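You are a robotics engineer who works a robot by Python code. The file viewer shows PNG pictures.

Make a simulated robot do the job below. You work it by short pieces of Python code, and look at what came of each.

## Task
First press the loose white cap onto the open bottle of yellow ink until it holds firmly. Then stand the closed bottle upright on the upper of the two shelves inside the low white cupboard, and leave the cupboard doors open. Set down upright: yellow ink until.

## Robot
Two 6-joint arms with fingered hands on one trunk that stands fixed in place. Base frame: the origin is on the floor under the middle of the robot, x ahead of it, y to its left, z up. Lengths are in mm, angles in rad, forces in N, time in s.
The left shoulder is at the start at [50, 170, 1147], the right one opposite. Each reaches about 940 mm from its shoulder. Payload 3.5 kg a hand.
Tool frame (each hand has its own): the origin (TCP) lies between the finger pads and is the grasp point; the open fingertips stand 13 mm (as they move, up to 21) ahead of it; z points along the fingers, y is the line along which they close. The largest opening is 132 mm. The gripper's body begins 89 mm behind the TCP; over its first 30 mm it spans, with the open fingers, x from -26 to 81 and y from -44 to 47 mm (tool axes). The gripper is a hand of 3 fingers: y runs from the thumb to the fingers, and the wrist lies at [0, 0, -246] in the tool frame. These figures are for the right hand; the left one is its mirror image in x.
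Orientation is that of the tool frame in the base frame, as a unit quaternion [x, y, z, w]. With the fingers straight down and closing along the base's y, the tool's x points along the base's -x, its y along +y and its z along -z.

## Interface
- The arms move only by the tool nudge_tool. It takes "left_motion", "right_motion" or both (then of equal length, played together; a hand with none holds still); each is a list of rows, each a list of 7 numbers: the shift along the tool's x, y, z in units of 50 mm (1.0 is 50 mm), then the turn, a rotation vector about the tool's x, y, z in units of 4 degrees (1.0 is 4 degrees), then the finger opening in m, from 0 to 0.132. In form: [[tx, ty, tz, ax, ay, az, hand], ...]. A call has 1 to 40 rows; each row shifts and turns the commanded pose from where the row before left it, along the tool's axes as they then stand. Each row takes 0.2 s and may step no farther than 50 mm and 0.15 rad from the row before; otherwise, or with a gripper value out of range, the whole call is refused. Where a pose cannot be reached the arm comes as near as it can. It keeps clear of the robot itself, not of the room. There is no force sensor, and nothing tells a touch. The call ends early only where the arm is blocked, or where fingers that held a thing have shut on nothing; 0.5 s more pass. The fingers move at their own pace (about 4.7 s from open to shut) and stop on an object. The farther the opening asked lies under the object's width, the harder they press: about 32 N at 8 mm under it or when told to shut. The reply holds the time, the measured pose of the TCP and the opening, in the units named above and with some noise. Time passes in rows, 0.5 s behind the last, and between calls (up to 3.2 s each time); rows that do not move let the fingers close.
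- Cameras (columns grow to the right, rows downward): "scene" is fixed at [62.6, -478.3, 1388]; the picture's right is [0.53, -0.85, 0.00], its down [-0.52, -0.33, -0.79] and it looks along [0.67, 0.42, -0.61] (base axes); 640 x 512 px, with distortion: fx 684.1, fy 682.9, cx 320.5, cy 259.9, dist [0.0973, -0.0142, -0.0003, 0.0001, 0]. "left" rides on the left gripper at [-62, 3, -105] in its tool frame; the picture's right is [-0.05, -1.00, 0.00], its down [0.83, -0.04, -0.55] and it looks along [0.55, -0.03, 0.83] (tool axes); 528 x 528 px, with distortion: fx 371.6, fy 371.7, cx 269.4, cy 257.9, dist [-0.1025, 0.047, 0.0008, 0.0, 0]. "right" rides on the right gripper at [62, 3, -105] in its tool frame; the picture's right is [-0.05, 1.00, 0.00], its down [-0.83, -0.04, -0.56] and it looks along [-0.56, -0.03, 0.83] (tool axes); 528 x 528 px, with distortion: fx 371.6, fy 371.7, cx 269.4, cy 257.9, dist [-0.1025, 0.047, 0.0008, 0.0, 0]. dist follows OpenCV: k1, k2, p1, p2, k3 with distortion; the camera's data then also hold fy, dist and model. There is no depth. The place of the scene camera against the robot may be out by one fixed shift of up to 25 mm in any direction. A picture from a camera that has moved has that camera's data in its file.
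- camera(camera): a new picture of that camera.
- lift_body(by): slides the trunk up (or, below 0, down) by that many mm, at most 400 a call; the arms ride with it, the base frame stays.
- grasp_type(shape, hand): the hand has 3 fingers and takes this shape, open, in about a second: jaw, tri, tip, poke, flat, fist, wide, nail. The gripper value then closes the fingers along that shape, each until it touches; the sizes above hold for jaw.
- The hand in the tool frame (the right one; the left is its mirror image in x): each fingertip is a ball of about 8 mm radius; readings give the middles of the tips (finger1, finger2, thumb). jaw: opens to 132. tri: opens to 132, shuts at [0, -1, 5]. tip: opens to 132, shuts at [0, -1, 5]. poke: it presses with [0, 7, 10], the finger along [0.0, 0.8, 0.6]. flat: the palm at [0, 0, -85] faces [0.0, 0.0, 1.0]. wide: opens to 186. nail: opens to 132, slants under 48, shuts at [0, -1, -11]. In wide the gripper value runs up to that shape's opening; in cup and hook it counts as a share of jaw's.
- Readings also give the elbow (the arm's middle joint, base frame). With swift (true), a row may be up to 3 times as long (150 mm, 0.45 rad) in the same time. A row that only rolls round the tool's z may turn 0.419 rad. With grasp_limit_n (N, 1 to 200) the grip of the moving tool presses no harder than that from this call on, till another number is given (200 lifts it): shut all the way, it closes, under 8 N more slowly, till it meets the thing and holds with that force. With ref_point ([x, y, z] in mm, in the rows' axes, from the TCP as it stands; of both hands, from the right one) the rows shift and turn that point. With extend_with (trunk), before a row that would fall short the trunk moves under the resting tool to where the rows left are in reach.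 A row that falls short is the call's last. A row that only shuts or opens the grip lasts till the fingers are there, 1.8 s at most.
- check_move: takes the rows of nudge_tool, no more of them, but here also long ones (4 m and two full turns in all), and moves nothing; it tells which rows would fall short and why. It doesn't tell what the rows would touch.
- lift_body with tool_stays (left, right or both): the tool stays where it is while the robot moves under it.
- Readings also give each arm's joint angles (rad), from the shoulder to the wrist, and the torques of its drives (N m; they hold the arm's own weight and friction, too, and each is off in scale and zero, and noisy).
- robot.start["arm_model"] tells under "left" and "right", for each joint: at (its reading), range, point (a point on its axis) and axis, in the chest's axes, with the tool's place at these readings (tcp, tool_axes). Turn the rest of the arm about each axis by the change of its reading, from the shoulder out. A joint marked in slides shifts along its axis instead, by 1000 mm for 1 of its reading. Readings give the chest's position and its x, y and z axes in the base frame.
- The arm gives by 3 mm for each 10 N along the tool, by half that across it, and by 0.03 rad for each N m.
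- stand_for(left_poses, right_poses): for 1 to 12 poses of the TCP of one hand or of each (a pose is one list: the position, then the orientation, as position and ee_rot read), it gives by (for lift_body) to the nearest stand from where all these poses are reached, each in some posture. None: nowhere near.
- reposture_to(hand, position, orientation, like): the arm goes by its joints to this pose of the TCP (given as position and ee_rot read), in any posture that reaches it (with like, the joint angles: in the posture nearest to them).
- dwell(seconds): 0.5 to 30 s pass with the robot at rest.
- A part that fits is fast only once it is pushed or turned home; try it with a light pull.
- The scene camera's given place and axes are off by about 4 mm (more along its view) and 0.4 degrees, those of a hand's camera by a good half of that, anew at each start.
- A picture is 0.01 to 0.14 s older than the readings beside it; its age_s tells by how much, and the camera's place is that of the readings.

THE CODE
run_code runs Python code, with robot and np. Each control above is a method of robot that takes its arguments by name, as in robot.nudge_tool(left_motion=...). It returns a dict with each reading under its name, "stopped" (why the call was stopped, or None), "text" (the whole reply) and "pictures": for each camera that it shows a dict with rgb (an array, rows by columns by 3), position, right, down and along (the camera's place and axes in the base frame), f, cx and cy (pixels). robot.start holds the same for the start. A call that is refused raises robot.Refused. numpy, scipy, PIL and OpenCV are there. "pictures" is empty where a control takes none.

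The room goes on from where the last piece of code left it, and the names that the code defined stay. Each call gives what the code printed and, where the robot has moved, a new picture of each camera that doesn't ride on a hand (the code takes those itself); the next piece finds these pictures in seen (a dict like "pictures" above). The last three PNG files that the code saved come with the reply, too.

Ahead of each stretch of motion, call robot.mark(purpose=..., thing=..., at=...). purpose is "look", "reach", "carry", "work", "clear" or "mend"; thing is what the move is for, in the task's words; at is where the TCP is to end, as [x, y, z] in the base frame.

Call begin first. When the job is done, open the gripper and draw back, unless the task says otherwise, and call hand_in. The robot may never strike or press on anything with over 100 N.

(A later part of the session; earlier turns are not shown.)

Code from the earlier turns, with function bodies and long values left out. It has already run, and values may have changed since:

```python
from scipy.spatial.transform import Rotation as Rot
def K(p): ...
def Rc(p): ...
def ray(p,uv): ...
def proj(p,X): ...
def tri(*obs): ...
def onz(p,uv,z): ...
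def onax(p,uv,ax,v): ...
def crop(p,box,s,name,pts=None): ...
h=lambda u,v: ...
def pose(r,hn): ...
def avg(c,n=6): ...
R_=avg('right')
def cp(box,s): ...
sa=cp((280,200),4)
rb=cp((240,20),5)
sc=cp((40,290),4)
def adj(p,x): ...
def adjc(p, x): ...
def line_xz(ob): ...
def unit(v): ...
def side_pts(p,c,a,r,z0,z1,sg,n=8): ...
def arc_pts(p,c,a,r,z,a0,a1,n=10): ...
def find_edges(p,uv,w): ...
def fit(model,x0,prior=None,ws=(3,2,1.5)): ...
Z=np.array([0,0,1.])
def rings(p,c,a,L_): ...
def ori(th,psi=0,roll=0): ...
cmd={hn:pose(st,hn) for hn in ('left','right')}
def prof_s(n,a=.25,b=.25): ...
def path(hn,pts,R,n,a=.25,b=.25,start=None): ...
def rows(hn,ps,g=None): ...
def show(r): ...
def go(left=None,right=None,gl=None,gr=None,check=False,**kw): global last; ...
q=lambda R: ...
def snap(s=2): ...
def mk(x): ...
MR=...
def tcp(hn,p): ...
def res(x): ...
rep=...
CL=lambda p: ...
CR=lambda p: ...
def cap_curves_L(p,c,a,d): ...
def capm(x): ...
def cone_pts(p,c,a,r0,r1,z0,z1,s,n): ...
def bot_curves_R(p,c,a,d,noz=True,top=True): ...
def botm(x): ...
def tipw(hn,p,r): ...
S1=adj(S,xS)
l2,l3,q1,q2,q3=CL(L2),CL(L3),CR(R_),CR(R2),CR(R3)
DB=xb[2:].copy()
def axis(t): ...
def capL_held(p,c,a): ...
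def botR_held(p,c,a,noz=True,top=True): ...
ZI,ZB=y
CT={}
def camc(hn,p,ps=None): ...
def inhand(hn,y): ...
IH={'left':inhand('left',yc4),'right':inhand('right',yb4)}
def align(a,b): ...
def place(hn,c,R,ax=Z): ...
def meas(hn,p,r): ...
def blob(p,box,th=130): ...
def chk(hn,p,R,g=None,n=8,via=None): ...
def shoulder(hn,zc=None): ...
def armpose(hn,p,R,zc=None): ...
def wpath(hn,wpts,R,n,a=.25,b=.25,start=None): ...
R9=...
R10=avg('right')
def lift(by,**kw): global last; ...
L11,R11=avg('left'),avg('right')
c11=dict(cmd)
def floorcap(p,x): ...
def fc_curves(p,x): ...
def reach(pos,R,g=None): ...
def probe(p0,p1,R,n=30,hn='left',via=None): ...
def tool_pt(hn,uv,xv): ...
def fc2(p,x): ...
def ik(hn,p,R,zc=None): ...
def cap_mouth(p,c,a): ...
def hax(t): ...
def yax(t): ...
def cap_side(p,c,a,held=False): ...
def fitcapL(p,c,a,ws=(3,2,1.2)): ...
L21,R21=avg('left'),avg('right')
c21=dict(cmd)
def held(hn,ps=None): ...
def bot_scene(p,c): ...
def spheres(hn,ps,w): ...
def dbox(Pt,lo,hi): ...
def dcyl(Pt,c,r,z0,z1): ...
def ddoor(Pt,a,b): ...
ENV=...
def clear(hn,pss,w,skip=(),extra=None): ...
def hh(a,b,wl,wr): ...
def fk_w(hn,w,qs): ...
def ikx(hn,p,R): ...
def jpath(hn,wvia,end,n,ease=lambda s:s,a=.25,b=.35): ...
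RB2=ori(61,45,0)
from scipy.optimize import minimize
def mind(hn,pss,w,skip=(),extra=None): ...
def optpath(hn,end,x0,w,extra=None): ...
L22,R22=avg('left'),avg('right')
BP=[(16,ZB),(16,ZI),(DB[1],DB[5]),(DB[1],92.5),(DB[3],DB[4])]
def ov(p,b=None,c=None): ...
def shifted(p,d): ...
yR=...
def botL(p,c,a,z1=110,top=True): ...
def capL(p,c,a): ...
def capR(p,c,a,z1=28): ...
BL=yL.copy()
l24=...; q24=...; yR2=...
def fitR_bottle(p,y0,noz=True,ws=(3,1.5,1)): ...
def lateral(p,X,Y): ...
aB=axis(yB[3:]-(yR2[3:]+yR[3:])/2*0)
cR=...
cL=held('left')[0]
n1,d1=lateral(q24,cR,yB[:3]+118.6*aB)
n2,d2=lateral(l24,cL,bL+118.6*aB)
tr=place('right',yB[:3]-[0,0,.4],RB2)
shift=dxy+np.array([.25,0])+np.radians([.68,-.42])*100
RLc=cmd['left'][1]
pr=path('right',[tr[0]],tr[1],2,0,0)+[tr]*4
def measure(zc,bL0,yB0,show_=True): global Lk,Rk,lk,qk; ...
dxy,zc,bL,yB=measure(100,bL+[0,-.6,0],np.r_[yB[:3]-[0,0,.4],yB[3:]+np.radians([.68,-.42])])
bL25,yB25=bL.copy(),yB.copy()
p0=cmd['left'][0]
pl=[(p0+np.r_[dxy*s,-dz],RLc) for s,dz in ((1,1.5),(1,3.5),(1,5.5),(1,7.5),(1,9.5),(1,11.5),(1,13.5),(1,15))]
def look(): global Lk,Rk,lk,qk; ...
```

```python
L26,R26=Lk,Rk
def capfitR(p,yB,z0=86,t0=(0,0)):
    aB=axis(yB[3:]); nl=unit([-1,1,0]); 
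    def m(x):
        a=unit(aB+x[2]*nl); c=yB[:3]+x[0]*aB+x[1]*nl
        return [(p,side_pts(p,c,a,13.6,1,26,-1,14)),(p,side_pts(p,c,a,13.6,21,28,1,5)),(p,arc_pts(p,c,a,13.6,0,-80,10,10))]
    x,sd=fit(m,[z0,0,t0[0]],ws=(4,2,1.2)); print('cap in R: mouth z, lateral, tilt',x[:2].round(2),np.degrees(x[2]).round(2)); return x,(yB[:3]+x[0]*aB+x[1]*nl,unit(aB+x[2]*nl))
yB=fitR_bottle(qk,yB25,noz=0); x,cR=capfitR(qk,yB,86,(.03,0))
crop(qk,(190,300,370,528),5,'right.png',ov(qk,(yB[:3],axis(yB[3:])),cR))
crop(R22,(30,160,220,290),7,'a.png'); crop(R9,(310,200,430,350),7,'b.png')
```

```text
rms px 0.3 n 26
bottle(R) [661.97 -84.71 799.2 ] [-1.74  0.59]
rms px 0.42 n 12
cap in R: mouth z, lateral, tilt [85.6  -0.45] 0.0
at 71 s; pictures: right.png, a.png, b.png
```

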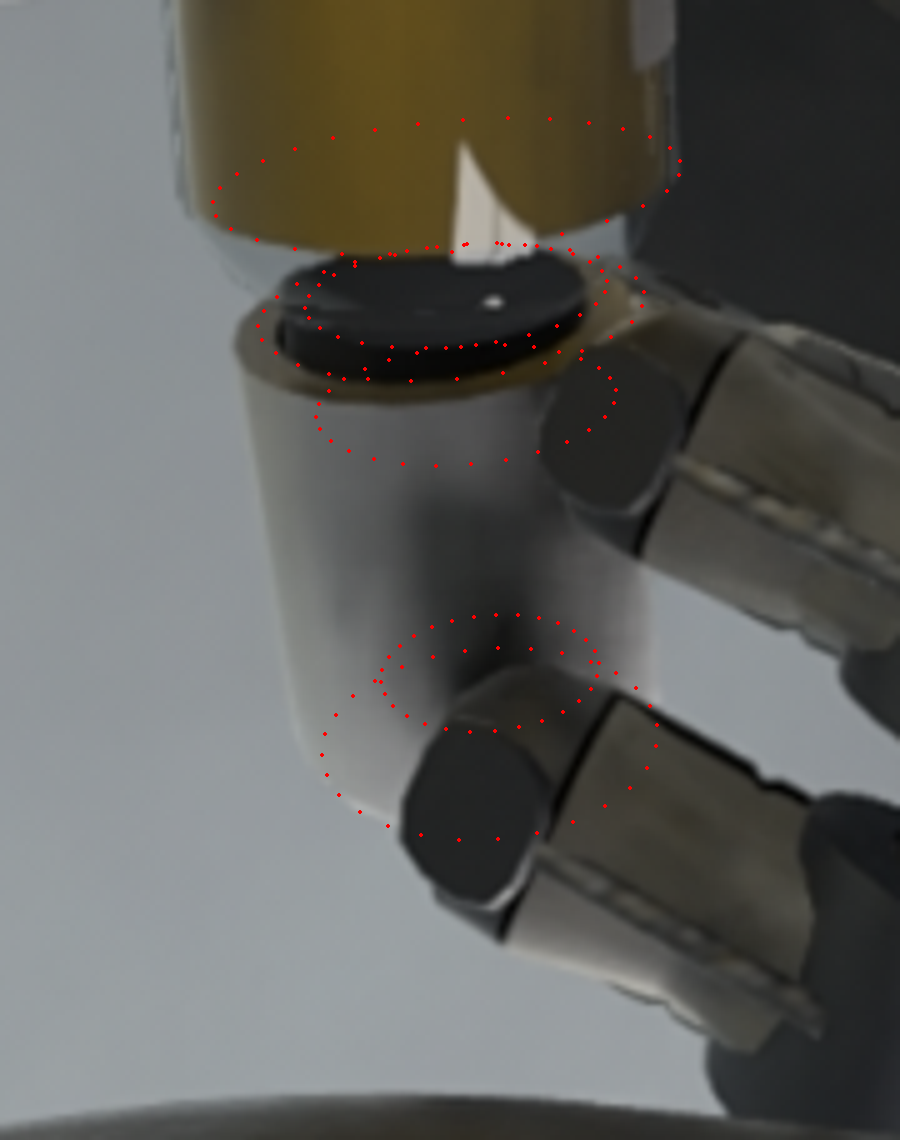

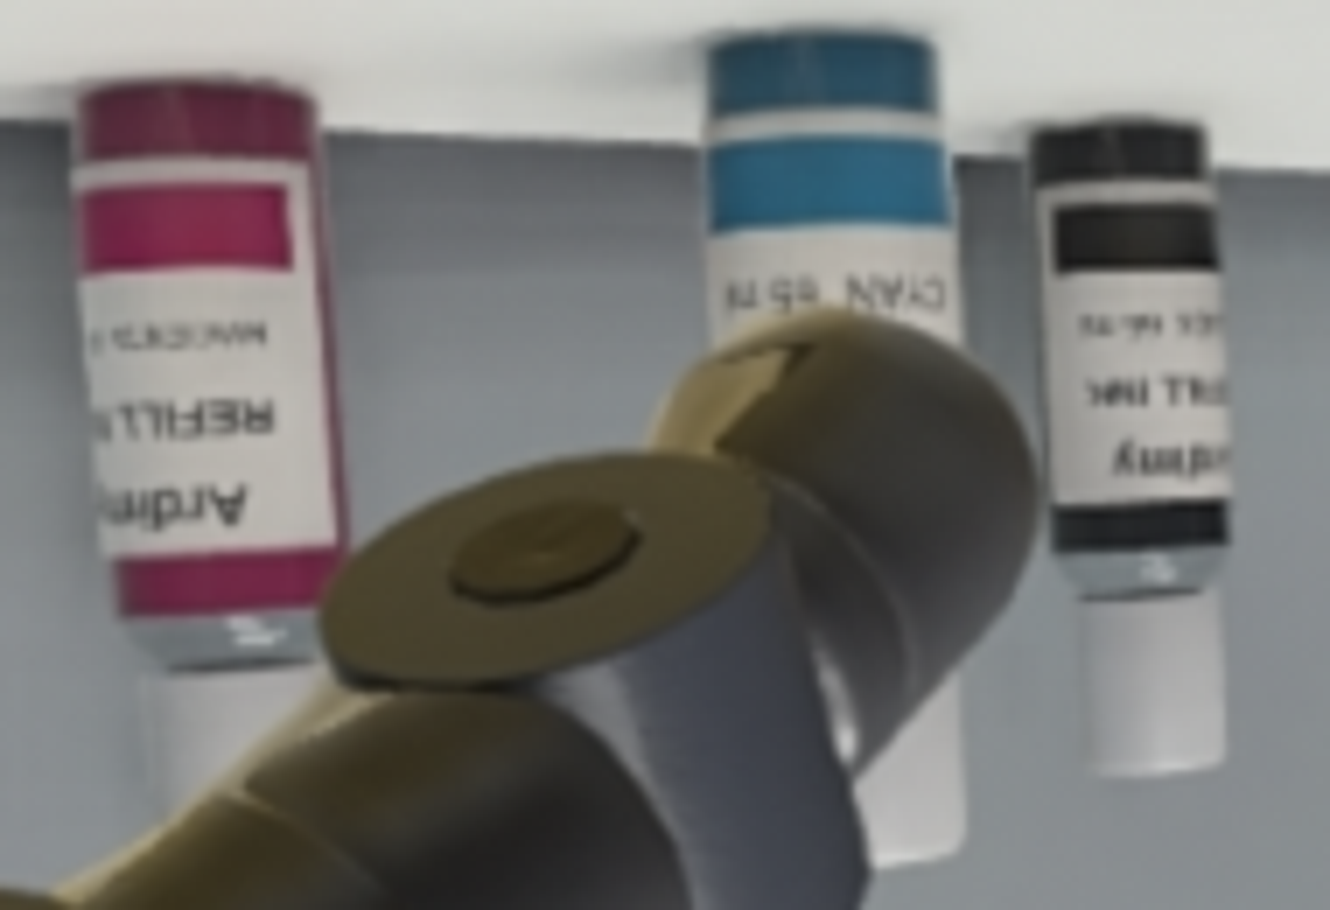

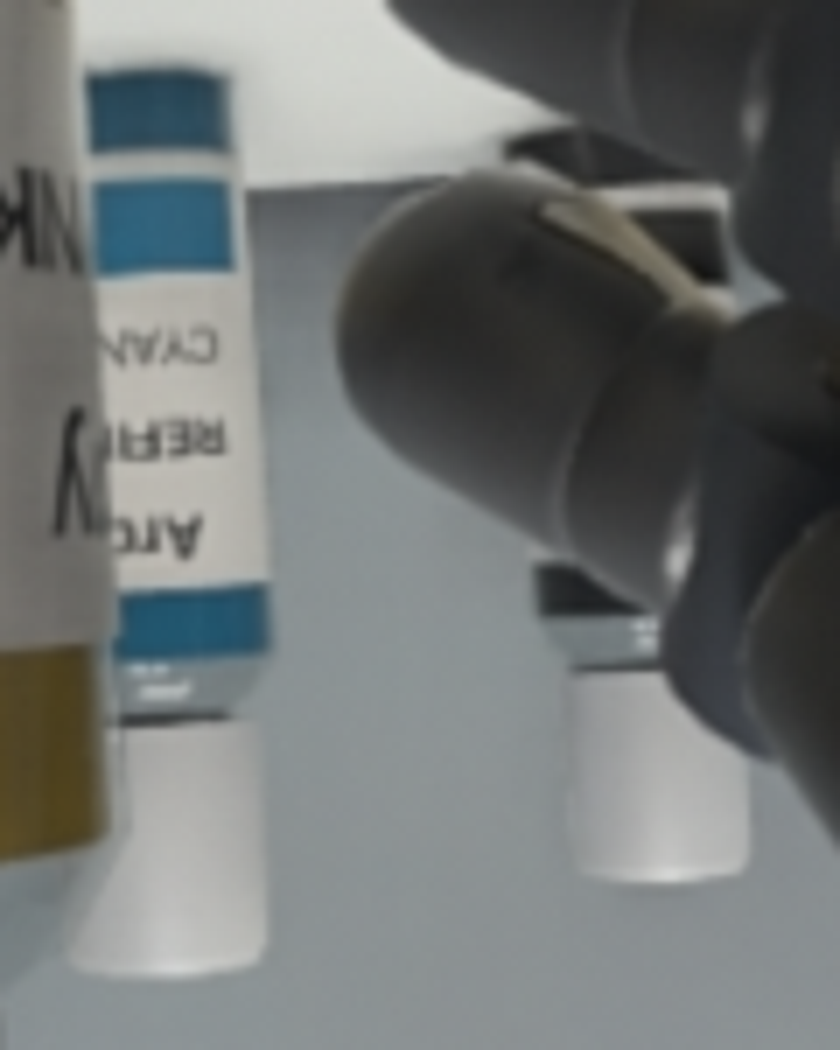

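```python
def about(ps,pt,rv): Q=Rot.from_rotvec(rv).as_matrix(); return pt+Q@(ps[0]-pt),Q@ps[1]
hd=np.array([np.cos(np.radians(-70)),np.sin(np.radians(-70)),0]); rv=np.cross(Z,hd)*np.radians(3.8)
pt=held('left')[0]+[0,0,4]; pl=[]
for s,dz in ((.35,0),(.75,0),(1,.5),(1,1.5),(1,2.5),(1,3.5),(1,4.5),(1,5)):
    p_,Q=about(cmd['left'],pt,rv*s); pl.append((p_-[0,0,dz],Q))
t=robot.check_move(left_motion=rows('left',pl))['text']; print(t,hh(pl[-1],cmd['right'],22,31))
if t.startswith('every'):
    robot.mark(purpose='work',thing='press the white cap home on the bottle of yellow ink',at=pl[-1][0].round().tolist())
    r27=go(pl,grasp_limit_n=16); look(); L27,R27=Lk,Rk
```

```text
every row is in reach
left fingertips at the last pose, as now bent (base frame): [[640.0, -82.0, 884.0], [643.0, -94.0, 905.0], [677.0, -74.0, 893.0]] 6.0
t 73.0 stopped None chest [0.4, -1.2, 894.6]
left [658.4 -77.3 900. ] err [ 0.3 -1.4  4.6] rot err [-0.36 -0.34  0.27] w 21.9 
   tips [[-11.5, 18.2, 4.6], [12.1, 19.8, 5.9], [0.7, -18.4, 4.0]] 
   q [-0.087, 1.812, 0.0, 0.14, 0.929, -1.363, -2.648] tau [-0.41, 7.22, 1.39, 3.11, -1.38, -0.44, 0.07]
right [657.4 -85.8 840.8] err [-2.4 -0.2  1.9] rot err [-0.17 -0.31 -0.  ] w 29.0 
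   tips [[11.8, 23.1, 4.8], [-12.1, 22.1, 4.7], [-0.3, -24.4, 4.3]] 
   q [0.15, 1.71, 0.0, 0.045, 0.909, -1.114, -2.665] tau [1.11, 14.83, 0.48, 5.42, 1.16, 0.44, 0.14]
left cam-derived [655.9 -76.2 900.5] [-2.2 -0.4  5.2] [-0.15 -0.26  0.24]
right cam-derived [658.5 -86.2 840.3] [-1.3 -0.6  1.4] [ 0.03 -0.37  0.02]
at 73 s; pictures: scene, left.png, right.png
```

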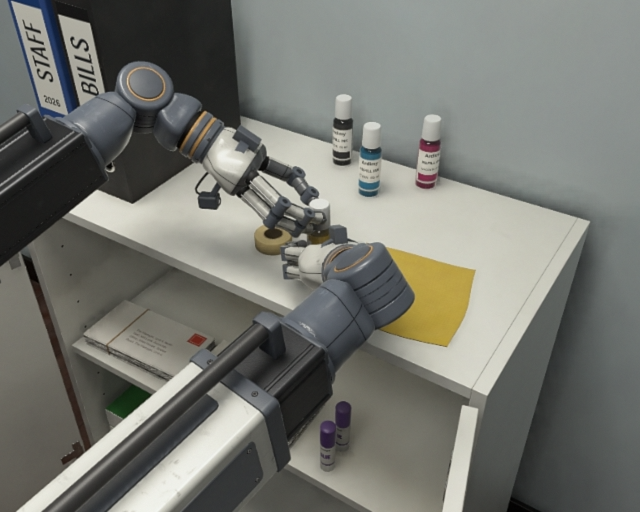

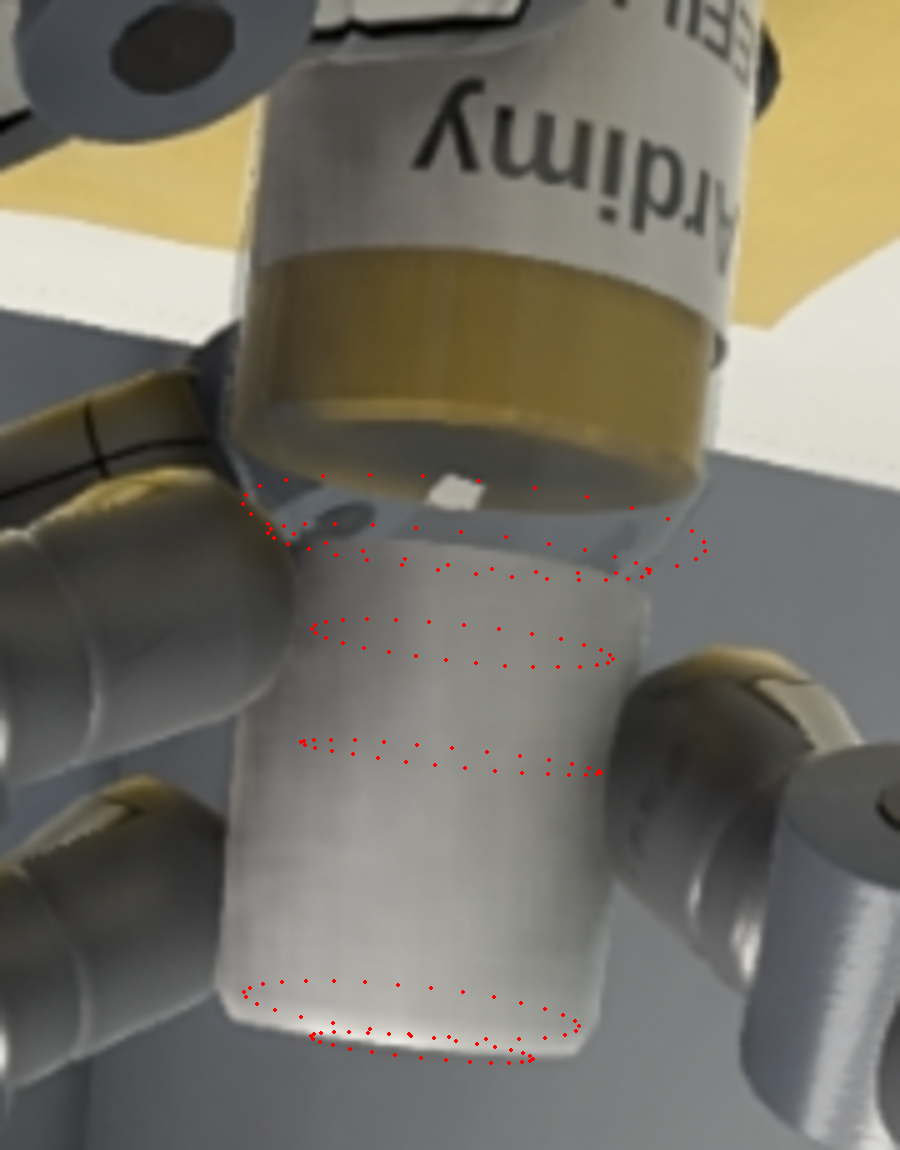

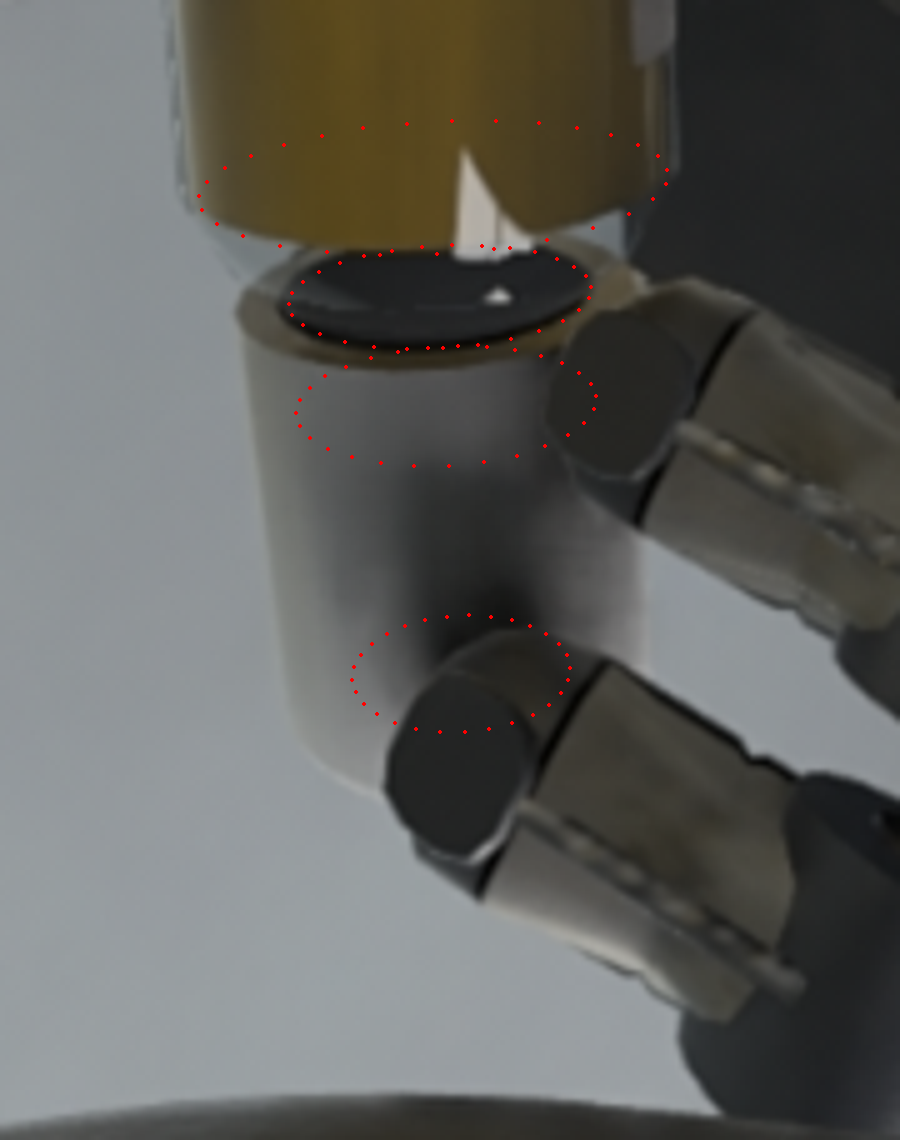

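```python
p0,Q=cmd['left']
pl=[(p0+[0,0,dz],Q) for dz in (-1,-2,-2,1,4,6.5,8)]
robot.mark(purpose='work',thing='press the white cap home and check it with a light pull',at=pl[-1][0].round().tolist())
r28=go(pl); look(); L28,R28=Lk,Rk
```

```text
t 74.9 stopped None chest [0.9, -1.3, 894.5]
left [658.  -77.  903.7] err [-0.1 -1.1  0.3] rot err [ 0.17 -0.2   0.33] w 20.0 
   tips [[-11.5, 18.2, 4.6], [11.9, 20.4, 6.7], [0.7, -18.4, 4.0]] 
   q [-0.087, 1.82, 0.0, 0.14, 0.922, -1.368, -2.641] tau [0.04, 16.99, 1.35, 7.48, 2.03, 0.76, 0.1]
right [658.9 -86.3 842.8] err [-0.9 -0.7  3.9] rot err [-0.02 -0.42  0.07] w 29.8 
   tips [[11.8, 23.1, 4.8], [-12.3, 23.3, 4.6], [-0.3, -24.4, 4.3]] 
   q [0.15, 1.714, 0.0, 0.045, 0.911, -1.114, -2.663] tau [1.24, 11.72, 0.54, 5.13, 0.53, 0.06, 0.06]
left cam-derived [656.4 -75.9 903.4] [-1.8  0.   0. ] [ 0.14 -0.09  0.18]
right cam-derived [659.2 -86.6 841.9] [-0.6 -1.   3. ] [ 0.06 -0.51  0.09]
at 75 s; pictures: scene, left.png, right.png
```

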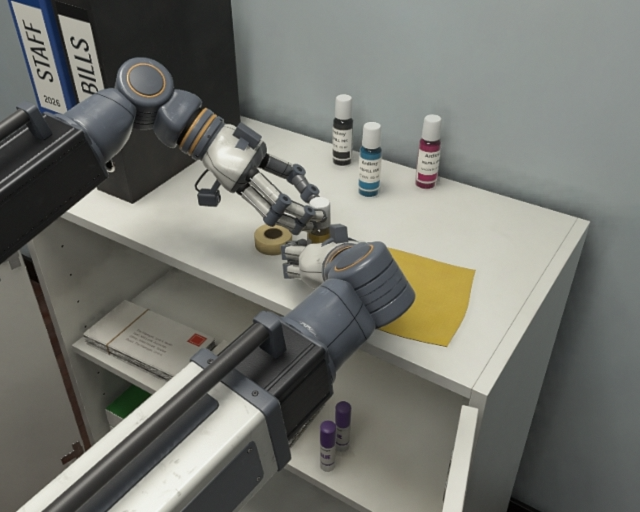

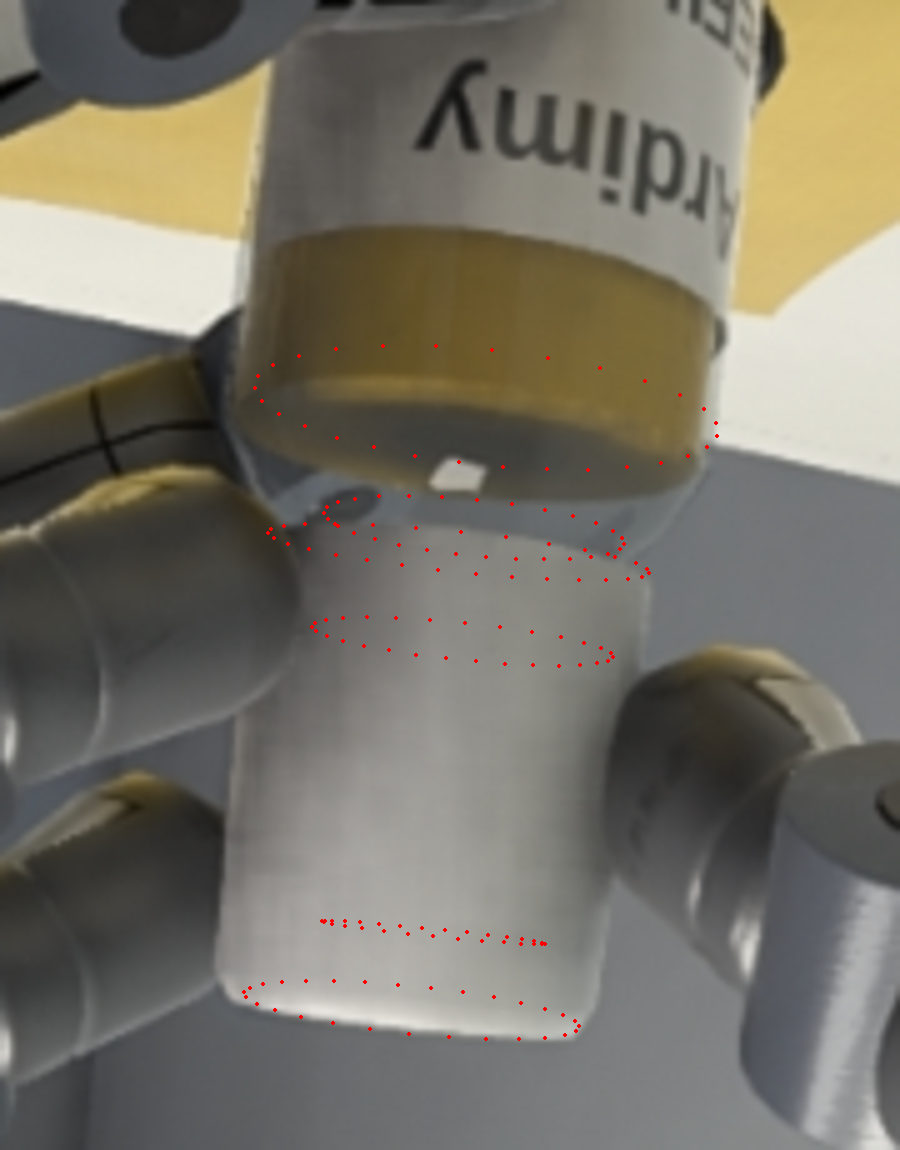

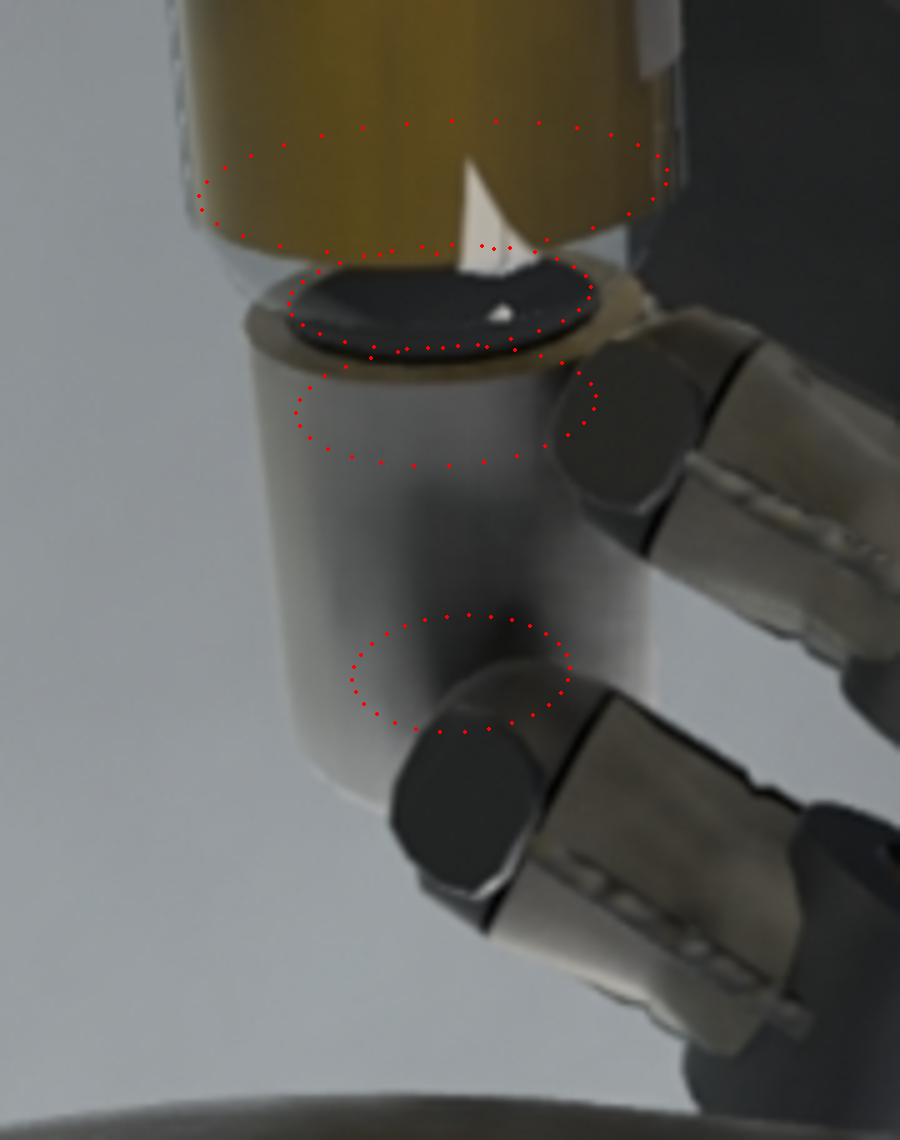

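```python
p0,Q=cmd['left']
park=(np.array([598,55,965.]),Q)
robot.mark(purpose='clear',thing='white cap',at=park[0].round().tolist())
dn=(p0-[0,0,2.5],Q)
pl=[dn]*5+path('left',[dn[0]-60*Q[:,2]+[0,0,8],park[0]],Q,9,.4,.35,start=dn)
print(clear('left',pl,46,skip=('bottle',)),min(hh(a,cmd['right'],46,31) for a in pl))
t=robot.check_move(left_motion=rows('left',pl))['text']; print(t)
if t.startswith('every'):
    go([dn]); 
    r=go([dn],gl=.044)
    if r['left_width']>38:
        r29=go(pl[5:]); L29,R29=snap(); 
q11=camc('right',R11,c11['right']); q21=camc('right',R21,c21['right']); q10=CR(R10)
crop(q21,(0,0,528,528),2,'a.png',proj(q21,[[595.3,y_,445.8] for y_ in range(-330,100,20)]))
print('shelf edge',line_xz([(S1,sa(0,1037)),(S1,sa(365,1245)),(S1,sc(275,298)),(q11,h(200,683)),(q11,h(530,675)),(q11,h(850,660))]))
print('shelf edge',line_xz([(S1,sa(0,1037)),(S1,sa(365,1245)),(q1,rb(268,271)),(q1,rb(1440,229)),(CR(R11),h(200,683)),(CR(R11),h(530,675)),(CR(R11),h(850,660))]))
print('glue',onz(S1,sa(189,1063),446),onz(S1,sa(250,985),446),onz(S1,sa(253,833),540),onz(S1,sa(192,912),540))
```

```text
{'binder': (44, 10)} 6.0
every row is in reach
left fingertips at the last pose, as now bent (base frame): [[580.0, 49.0, 954.0], [583.0, 36.0, 974.0], [616.0, 57.0, 963.0]]
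t 75.6 stopped None chest [0.9, -1.3, 894.5]
left [657.3 -76.2 902.5] err [-0.8 -0.3  1.6] rot err [ 0.2  -0.16  0.38] w 20.1 
   tips [[-11.5, 18.2, 4.6], [11.9, 20.4, 6.7], [0.7, -18.4, 4.0]] 
   q [-0.087, 1.817, 0.0, 0.14, 0.923, -1.368, -2.644] tau [0.75, 14.23, 1.33, 7.76, 1.36, 0.54, 0.07]
right [658.  -85.3 841.1] err [-1.8  0.3  2.2] rot err [-0.02 -0.42  0.07] w 29.2 
   tips [[12.3, 21.4, 5.1], [-12.2, 22.2, 4.8], [-0.9, -23.3, 4.2]] 
   q [0.15, 1.712, 0.0, 0.045, 0.909, -1.114, -2.665] tau [0.43, 12.78, 0.33, 4.94, 0.94, 0.15, 0.09]
t 77.1 stopped None chest [0.9, -1.3, 894.5]
left [657.5 -75.7 902.4] err [-0.6  0.2  1.5] rot err [ 0.11 -0.28  0.36] w 43.4 
   tips [[-11.8, 29.9, 5.4], [11.8, 30.4, 6.5], [-0.1, -30.8, 4.3]] 
   q [-0.086, 1.817, 0.0, 0.14, 0.925, -1.368, -2.644] tau [-0.07, 13.7, 1.34, 6.6, 0.93, 0.44, 0.1]
right [658.  -85.2 840.7] err [-1.8  0.4  1.8] rot err [ 0.08 -0.38  0.12] w 28.6 
   tips [[11.5, 22.8, 5.3], [-12.2, 22.2, 4.8], [-0.9, -23.3, 4.2]] 
   q [0.15, 1.71, 0.0, 0.045, 0.909, -1.112, -2.665] tau [0.83, 14.52, 0.39, 5.38, 1.14, 0.27, 0.09]
t 79.4 stopped None chest [0.8, -1.2, 894.5]
left [598.9  54.6 965.3] err [ 0.9 -0.4  0.3] rot err [ 0.11 -0.28  0.36] w 43.2 
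   tips [[-11.8, 29.9, 5.4], [11.8, 30.4, 6.5], [-0.1, -30.8, 4.3]] 
   q [0.173, 1.96, 0.0, 0.108, 1.007, -1.651, -2.667] tau [0.25, 12.48, 1.39, 11.01, 1.01, 0.36, 0.1]
right [658.  -85.  840.7] err [-1.8  0.6  1.8] rot err [ 0.08 -0.38  0.12] w 30.2 
   tips [[11.5, 22.8, 5.3], [-12.2, 22.2, 4.8], [0.7, -24.0, 3.8]] 
   q [0.15, 1.71, 0.0, 0.045, 0.909, -1.112, -2.665] tau [0.73, 14.21, 0.16, 4.86, 1.21, 0.34, 0.01]
shelf edge (array([586.8, 459.4]), array([-0.1, -0.6,  0.6, -0.3,  0.2,  0.1]))
shelf edge (array([594.6, 447.6]), array([-1. , -1.5,  0.5,  0.5, -0. ,  0.7,  0.8]))
glue [ 625.1 -120.5  446. ] [ 670.2 -121.9  446. ] [ 670.1 -121.   540. ] [ 625.1 -121.   540. ]
at 79 s; pictures: scene, left.png, right.png, a.png
```

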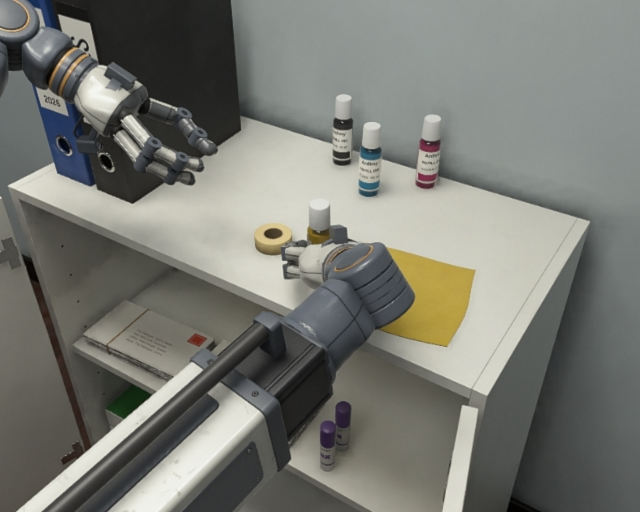

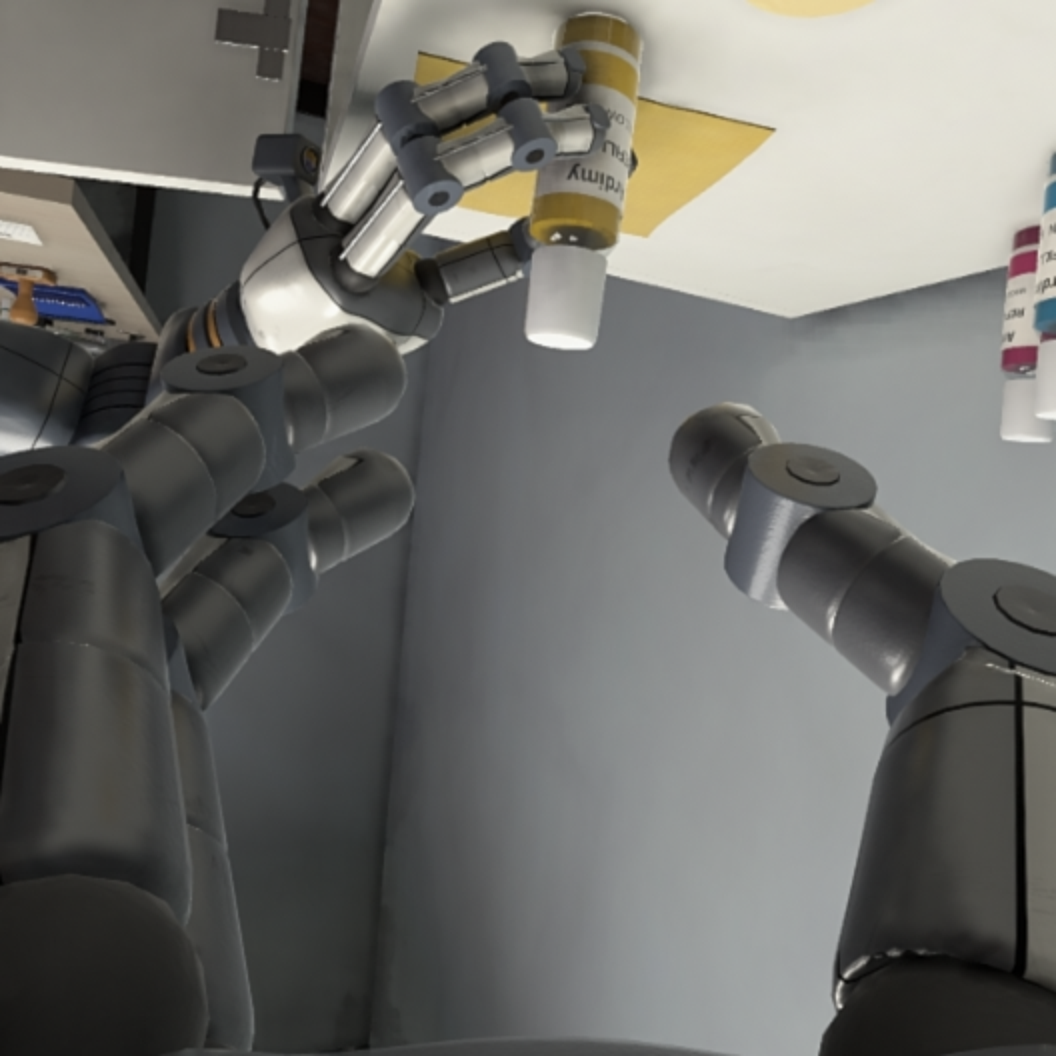

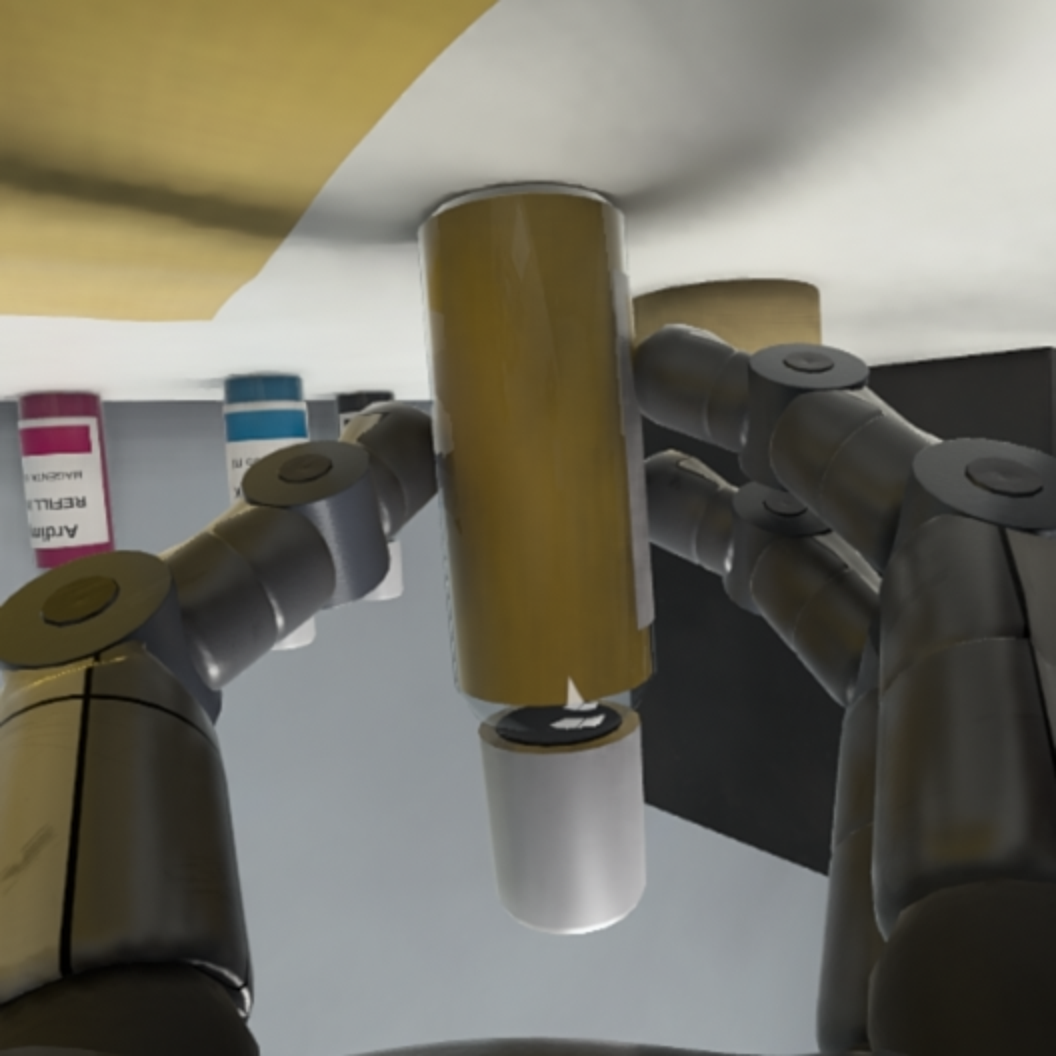

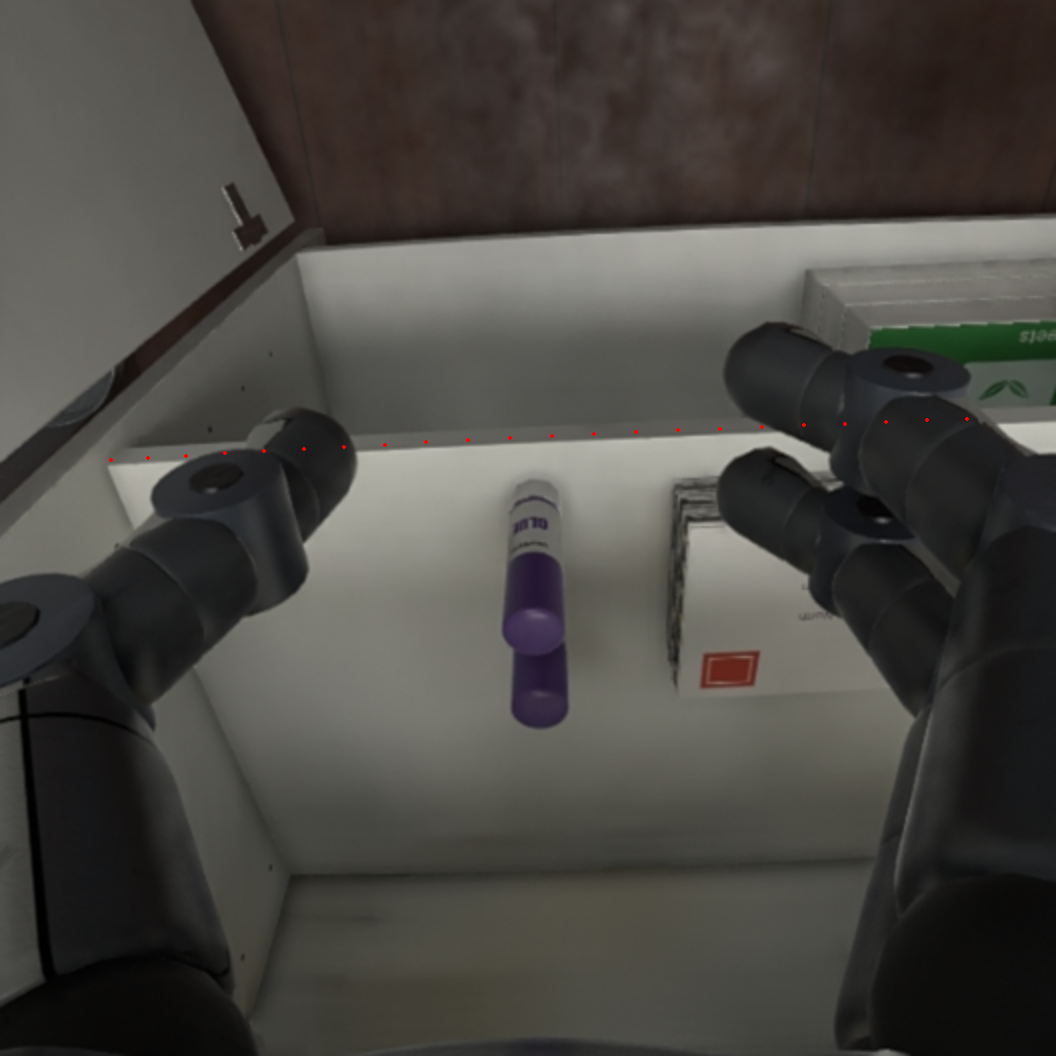

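```python
def edge_obs(p,ys,x=595.,z=449.,w=3.5):
    e,_,ok=find_edges(p,proj(p,[[x,y_,z] for y_ in ys]),w); return [(p,tuple(u)) for u,o in zip(e,ok) if o]
for nm,cs_ in (('given',[CR(R_),CR(R10),CR(R21),CR(R11)]),('cmd',[CR(R_),camc('right',R10,(c11['right'][0]+[0,0,400],c11['right'][1])),q21,q11])):
    ob=[(cs_[0],rb(268,271)),(cs_[0],rb(1440,229)),(cs_[2],h(400,448)),(cs_[2],h(700,436)),(cs_[3],h(530,675)),(cs_[3],h(850,660)),(cs_[3],h(200,683))]
    print(nm,line_xz(ob),'corner',onax(cs_[2],h(108,464),1,-333.2),'back corner',onax(cs_[2],h(291,875),1,-333.2),'bottom corner',onax(cs_[2],h(297,255),1,-333.2))
print(CT['right'][0],np.degrees(Rot.from_matrix(CT['right'][1]@MR['right'].T).as_rotvec()))
q29=camc('right',R29)
def fitR_closed(p,y0,ws=(2.5,1.5,1)):
    def m(x):
        c,a=x[:3],axis(x[3:])
        return [(p,side_pts(p,c,a,16,62,74,-1,8)),(p,side_pts(p,c,a,16,4,13,-1,5)),(p,side_pts(p,c,a,16,4,11,1,5)),(p,arc_pts(p,c,a,16,ZB,-55,55,14)),(p,arc_pts(p,c,a,16,ZI,-70,-15,7)),(p,side_pts(p,c,a,13.5,88,111,1,10)),(p,side_pts(p,c,a,13.5,88,111,-1,10)),(p,arc_pts(p,c,a,10.6,DB[5],-70,70,10))]
    y,sd=fit(m,y0,ws=ws); print('bottle(R)',y[:3].round(2),np.degrees(y[3:]).round(2)); return y
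yB=fitR_closed(q29,yB25); print(yB25[:3],np.degrees(yB25[3:]))
BPC=[(16,ZB),(16,ZI),(13.5,DB[5]),(12,116)]
crop(q29,(160,70,380,480),3,'a.png',rings(q29,yB[:3],axis(yB[3:]),BPC))
```

```text
given (array([595.4, 447.9]), array([-0.3, -0.3,  0. ,  1.2, -0. ,  0.1, -0.8])) corner [ 595.9 -333.2  446.7] back corner [ 963.5 -333.2  448. ] bottom corner [ 584.7 -333.2   96.6]
cmd (array([594.7, 451.9]), array([-0.1, -0.1, -0.3,  0.7,  0.1, -0. , -0.3])) corner [ 598.1 -333.2  444.6] back corner [ 971.5 -333.2  445.5] bottom corner [ 587.1 -333.2   89.6]
[  60.08831632    3.75786292 -107.20561331] [ 0.05320069 -0.26108673  0.14189869]
rms px 0.37 n 41
bottle(R) [661.43 -83.57 799.63] [-1.41 -0.65]
[660.86517875 -83.67272918 799.2437811 ] [-0.37479051 -0.58678709]
at 79 s; pictures: a.png
```

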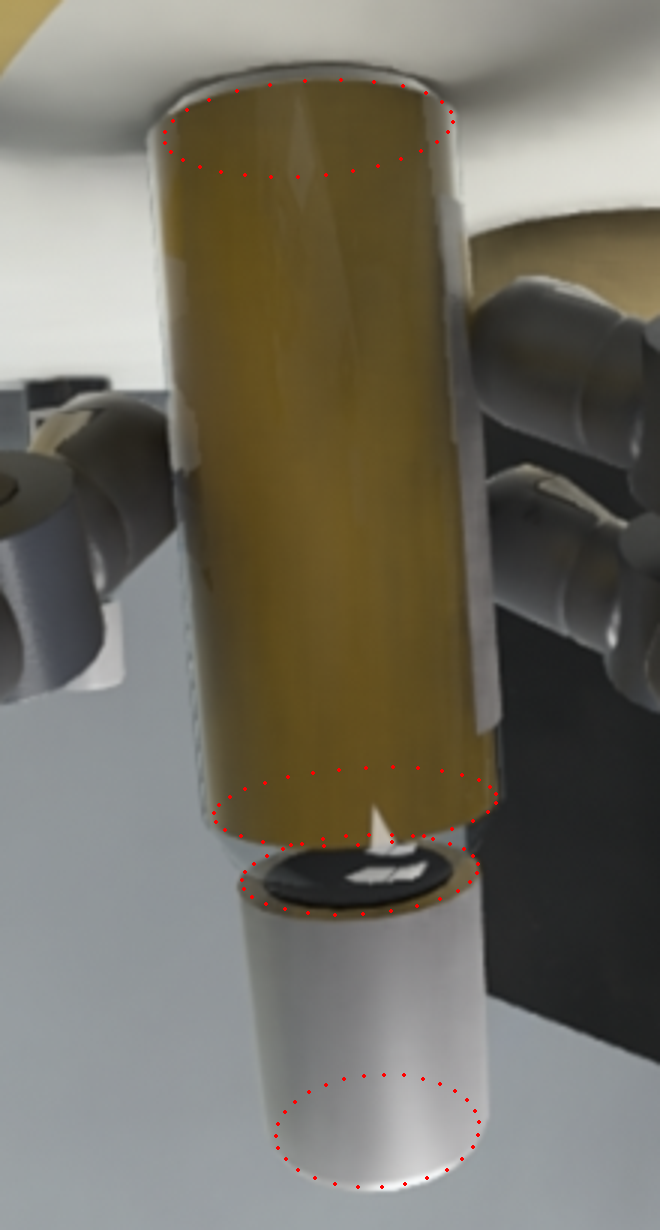

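```python
from scipy.interpolate import BSpline
IH['right']=inhand('right',np.r_[yB[:3],np.radians([-.7,-.05])])
zs=447.8; ENV['shelf']=lambda X:dbox(X,[595,-351,429],[984,452,448])
_,Rlev=place('right',yB[:3],cmd['right'][1]); psi0=np.degrees(np.arctan2(Rlev[1,2],Rlev[0,2]))
def bp(v):
    R=Rot.from_euler('z',v[3]-psi0,degrees=True).as_matrix()@Rlev; return np.array(v[:3])-R@IH['right'][0],R
T=np.array([668,-243,zs+1.5]); psiF=-24
v0=np.r_[yB[:3],psi0]; v1=np.r_[T+[0,0,22],psiF]
def spl(x,n,a=.18,b=.22):
    C=np.vstack([v0,v0+[0,0,28,0],x.reshape(-1,4)*[100,100,100,30],v1+[-8,0,22,0],v1]); m=len(C)
    Bs=BSpline(np.r_[0,0,0,np.linspace(0,1,m-2),1,1,1],C,3)(np.linspace(0,1,300))
    l=np.r_[0,np.cumsum(np.linalg.norm(np.diff(Bs,axis=0)*[1,1,1,2.6],axis=1))]; s=prof_s(n,a,b)*l[-1]
    return np.stack([np.interp(s,l,Bs[:,k]) for k in range(4)],1),l[-1]
EX=[(z,17.5) for z in (12,30,50,70)]+[(90,14),(106,14)]
def plim(yaw): return -np.interp(abs(yaw),[0,10,20,30,45],[40.5,38.5,36,32.5,28])
def cost(x):
    V,ln=spl(x,36,0,0); ps=[bp(v) for v in V]; c=ln
    ramp=np.minimum(1,np.minimum((np.arange(36)+1)/5,(np.arange(36)[::-1]+1.5)/5))
    for k,d in mind('right',ps,31,skip=('bottle','binder','doorL'),extra=EX).items(): c+=(np.maximum(30*ramp-d,0)**2).sum()
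    for p in ps:
        v=p[0]-246*p[1][:,2]-shoulder('right'); Ln=np.linalg.norm(v); yaw=np.degrees(np.arctan2(v[1],v[0])); pit=np.degrees(np.arcsin(v[2]/Ln))
        c+=max(430-Ln,0)**2+30*max(plim(yaw)+2-pit,0)**2
    return c+.3*(np.diff(V*[1,1,1,2.6],2,axis=0)**2).sum()
x0=np.array([[700,-130,845,5],[640,-230,850,-50],[525,-240,850,-76],[525,-240,700,-76],[535,-243,600,-68],[620,-245,520,-35]])/[100,100,100,30]
s=minimize(cost,x0.ravel(),method='BFGS',options={'maxiter':30,'eps':1e-3}); xo=s.x
V,ln=spl(xo,40); pr=[bp(v) for v in V]; print(s.fun,ln)
print(np.array([np.r_[v.round(),ik('right',*p),hh(cmd['left'],p,44,31)] for v,p in zip(V,pr)]))
print(clear('right',pr[6:-3],31,skip=('bottle',),extra=EX),clear('right',[bp(np.r_[T,psiF])],52,skip=('bottle',)))
rr=np.array(rows('right',pr)); print(np.linalg.norm(rr[:,:3],axis=1).max()*50,np.radians(np.linalg.norm(rr[:,3:6],axis=1).max()*4))
print(robot.check_move(right_motion=rows('right',pr))['text'])
```

```text
886.2479384242012 787.6507686440829
[[ 661.    -84.    801.     46.     -8.4     8.2   470.8     0.9    -1.12   -2.64  126.2 ]
 [ 662.    -83.    806.     45.     -8.3     8.8   470.7     0.89   -1.12   -2.63  123.3 ]
 [ 664.    -83.    813.     44.     -7.8     9.7   468.7     0.86   -1.1    -2.59  118.5 ]
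 [ 667.    -82.    820.     40.     -6.5    10.7   463.4     0.81   -1.05   -2.51  112.8 ]
 [ 671.    -81.    826.     35.     -4.5    11.6   455.6     0.73   -0.98   -2.39  106.7 ]
 [ 676.    -80.    831.     28.     -1.6    12.5   446.7     0.59   -0.89   -2.22  101.2 ]
 [ 679.    -78.    835.     20.      2.3    13.2   438.7     0.37   -0.81   -1.97   94.8 ]
 [ 680.    -78.    838.     11.      7.     13.9   433.5     0.08   -0.76   -1.63   82.  ]
 [ 675.    -79.    842.      1.     11.7    14.5   431.3    -0.22   -0.79   -1.3    66.5 ]
 [ 664.    -81.    846.     -7.     16.     15.    430.8    -0.46   -0.87   -1.03   53.8 ]
 [ 650.    -84.    848.    -15.     19.7    15.3   431.     -0.63   -0.97   -0.83   44.9 ]
 [ 634.    -87.    849.    -22.     22.9    15.4   431.3    -0.76   -1.09   -0.68   40.3 ]
 [ 616.    -90.    848.    -28.     25.7    15.3   431.6    -0.85   -1.2    -0.56   40.1 ]
 [ 598.    -92.    844.    -34.     28.2    14.7   431.8    -0.92   -1.3    -0.46   43.1 ]
 [ 579.    -94.    837.    -39.     30.4    13.8   432.1    -0.98   -1.4    -0.36   47.5 ]
 [ 561.    -96.    828.    -45.     32.2    12.5   432.3    -1.01   -1.48   -0.28   54.8 ]
 [ 544.    -98.    815.    -49.     33.7    10.8   432.3    -1.04   -1.56   -0.2    64.8 ]
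 [ 529.   -101.    799.    -54.     34.7     8.6   432.3    -1.05   -1.62   -0.12   69.1 ]
 [ 518.   -104.    780.    -58.     35.2     6.1   432.6    -1.06   -1.66   -0.04   73.1 ]
 [ 511.   -108.    758.    -60.     35.1     3.1   433.5    -1.05   -1.68    0.03   78.5 ]
 [ 509.   -114.    735.    -62.     34.6     0.1   435.     -1.05   -1.68    0.08   86.3 ]
 [ 511.   -121.    711.    -63.     33.6    -3.    436.9    -1.05   -1.65    0.13   96.7 ]
 [ 517.   -129.    689.    -63.     32.3    -6.    438.7    -1.05   -1.6     0.16  109.3 ]
 [ 526.   -137.    668.    -62.     30.8    -8.7   440.2    -1.05   -1.54    0.18  123.4 ]
 [ 537.   -147.    649.    -60.     29.    -11.2   441.1    -1.06   -1.46    0.19  136.8 ]
 [ 550.   -157.    631.    -57.     26.9   -13.5   441.8    -1.08   -1.37    0.18  149.9 ]
 [ 563.   -167.    615.    -54.     24.7   -15.6   442.7    -1.1    -1.28    0.18  163.4 ]
 [ 577.   -177.    600.    -51.     22.3   -17.6   444.     -1.13   -1.18    0.16  177.  ]
 [ 591.   -187.    585.    -48.     19.7   -19.5   446.     -1.15   -1.07    0.15  191.9 ]
 [ 605.   -197.    570.    -44.     17.    -21.5   448.7    -1.19   -0.96    0.14  209.  ]
 [ 618.   -207.    555.    -40.     14.1   -23.5   451.7    -1.23   -0.84    0.13  228.7 ]
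 [ 629.   -216.    539.    -36.     11.2   -25.4   455.5    -1.27   -0.73    0.13  249.7 ]
 [ 639.   -224.    525.    -32.      8.5   -27.    460.5    -1.32   -0.62    0.13  269.2 ]
 [ 647.   -231.    512.    -29.      6.2   -28.4   466.8    -1.38   -0.54    0.14  286.5 ]
 [ 654.   -236.    501.    -27.      4.4   -29.5   473.8    -1.43   -0.48    0.16  301.2 ]
 [ 659.   -240.    491.    -25.      3.2   -30.4   480.7    -1.47   -0.43    0.18  312.9 ]
 [ 663.   -242.    483.    -25.      2.4   -31.1   487.     -1.51   -0.41    0.2   321.7 ]
 [ 666.   -243.    476.    -24.      2.1   -31.6   491.9    -1.53   -0.39    0.23  327.5 ]
 [ 668.   -243.    473.    -24.      2.    -31.9   495.1    -1.55   -0.39    0.24  330.6 ]
 [ 668.   -243.    471.    -24.      2.    -32.    496.2    -1.55   -0.39    0.24  331.6 ]]
{'top': (29, 16), 'shelf': (29, 30), 'side': (49, 30), 'glue': (26, 27), 'tape': (48, 0)} {'shelf': (20, 0), 'side': (44, 0), 'glue': (34, 0), 'doorR': (59, 0)}
24.57337942680507 0.1631263355085819
every row is in reach
right fingertips at the last pose, as now bent (base frame): [[674.0, -220.0, 499.0], [684.0, -226.0, 520.0], [658.0, -265.0, 509.0]]
at 79 s; pictures: scene
```

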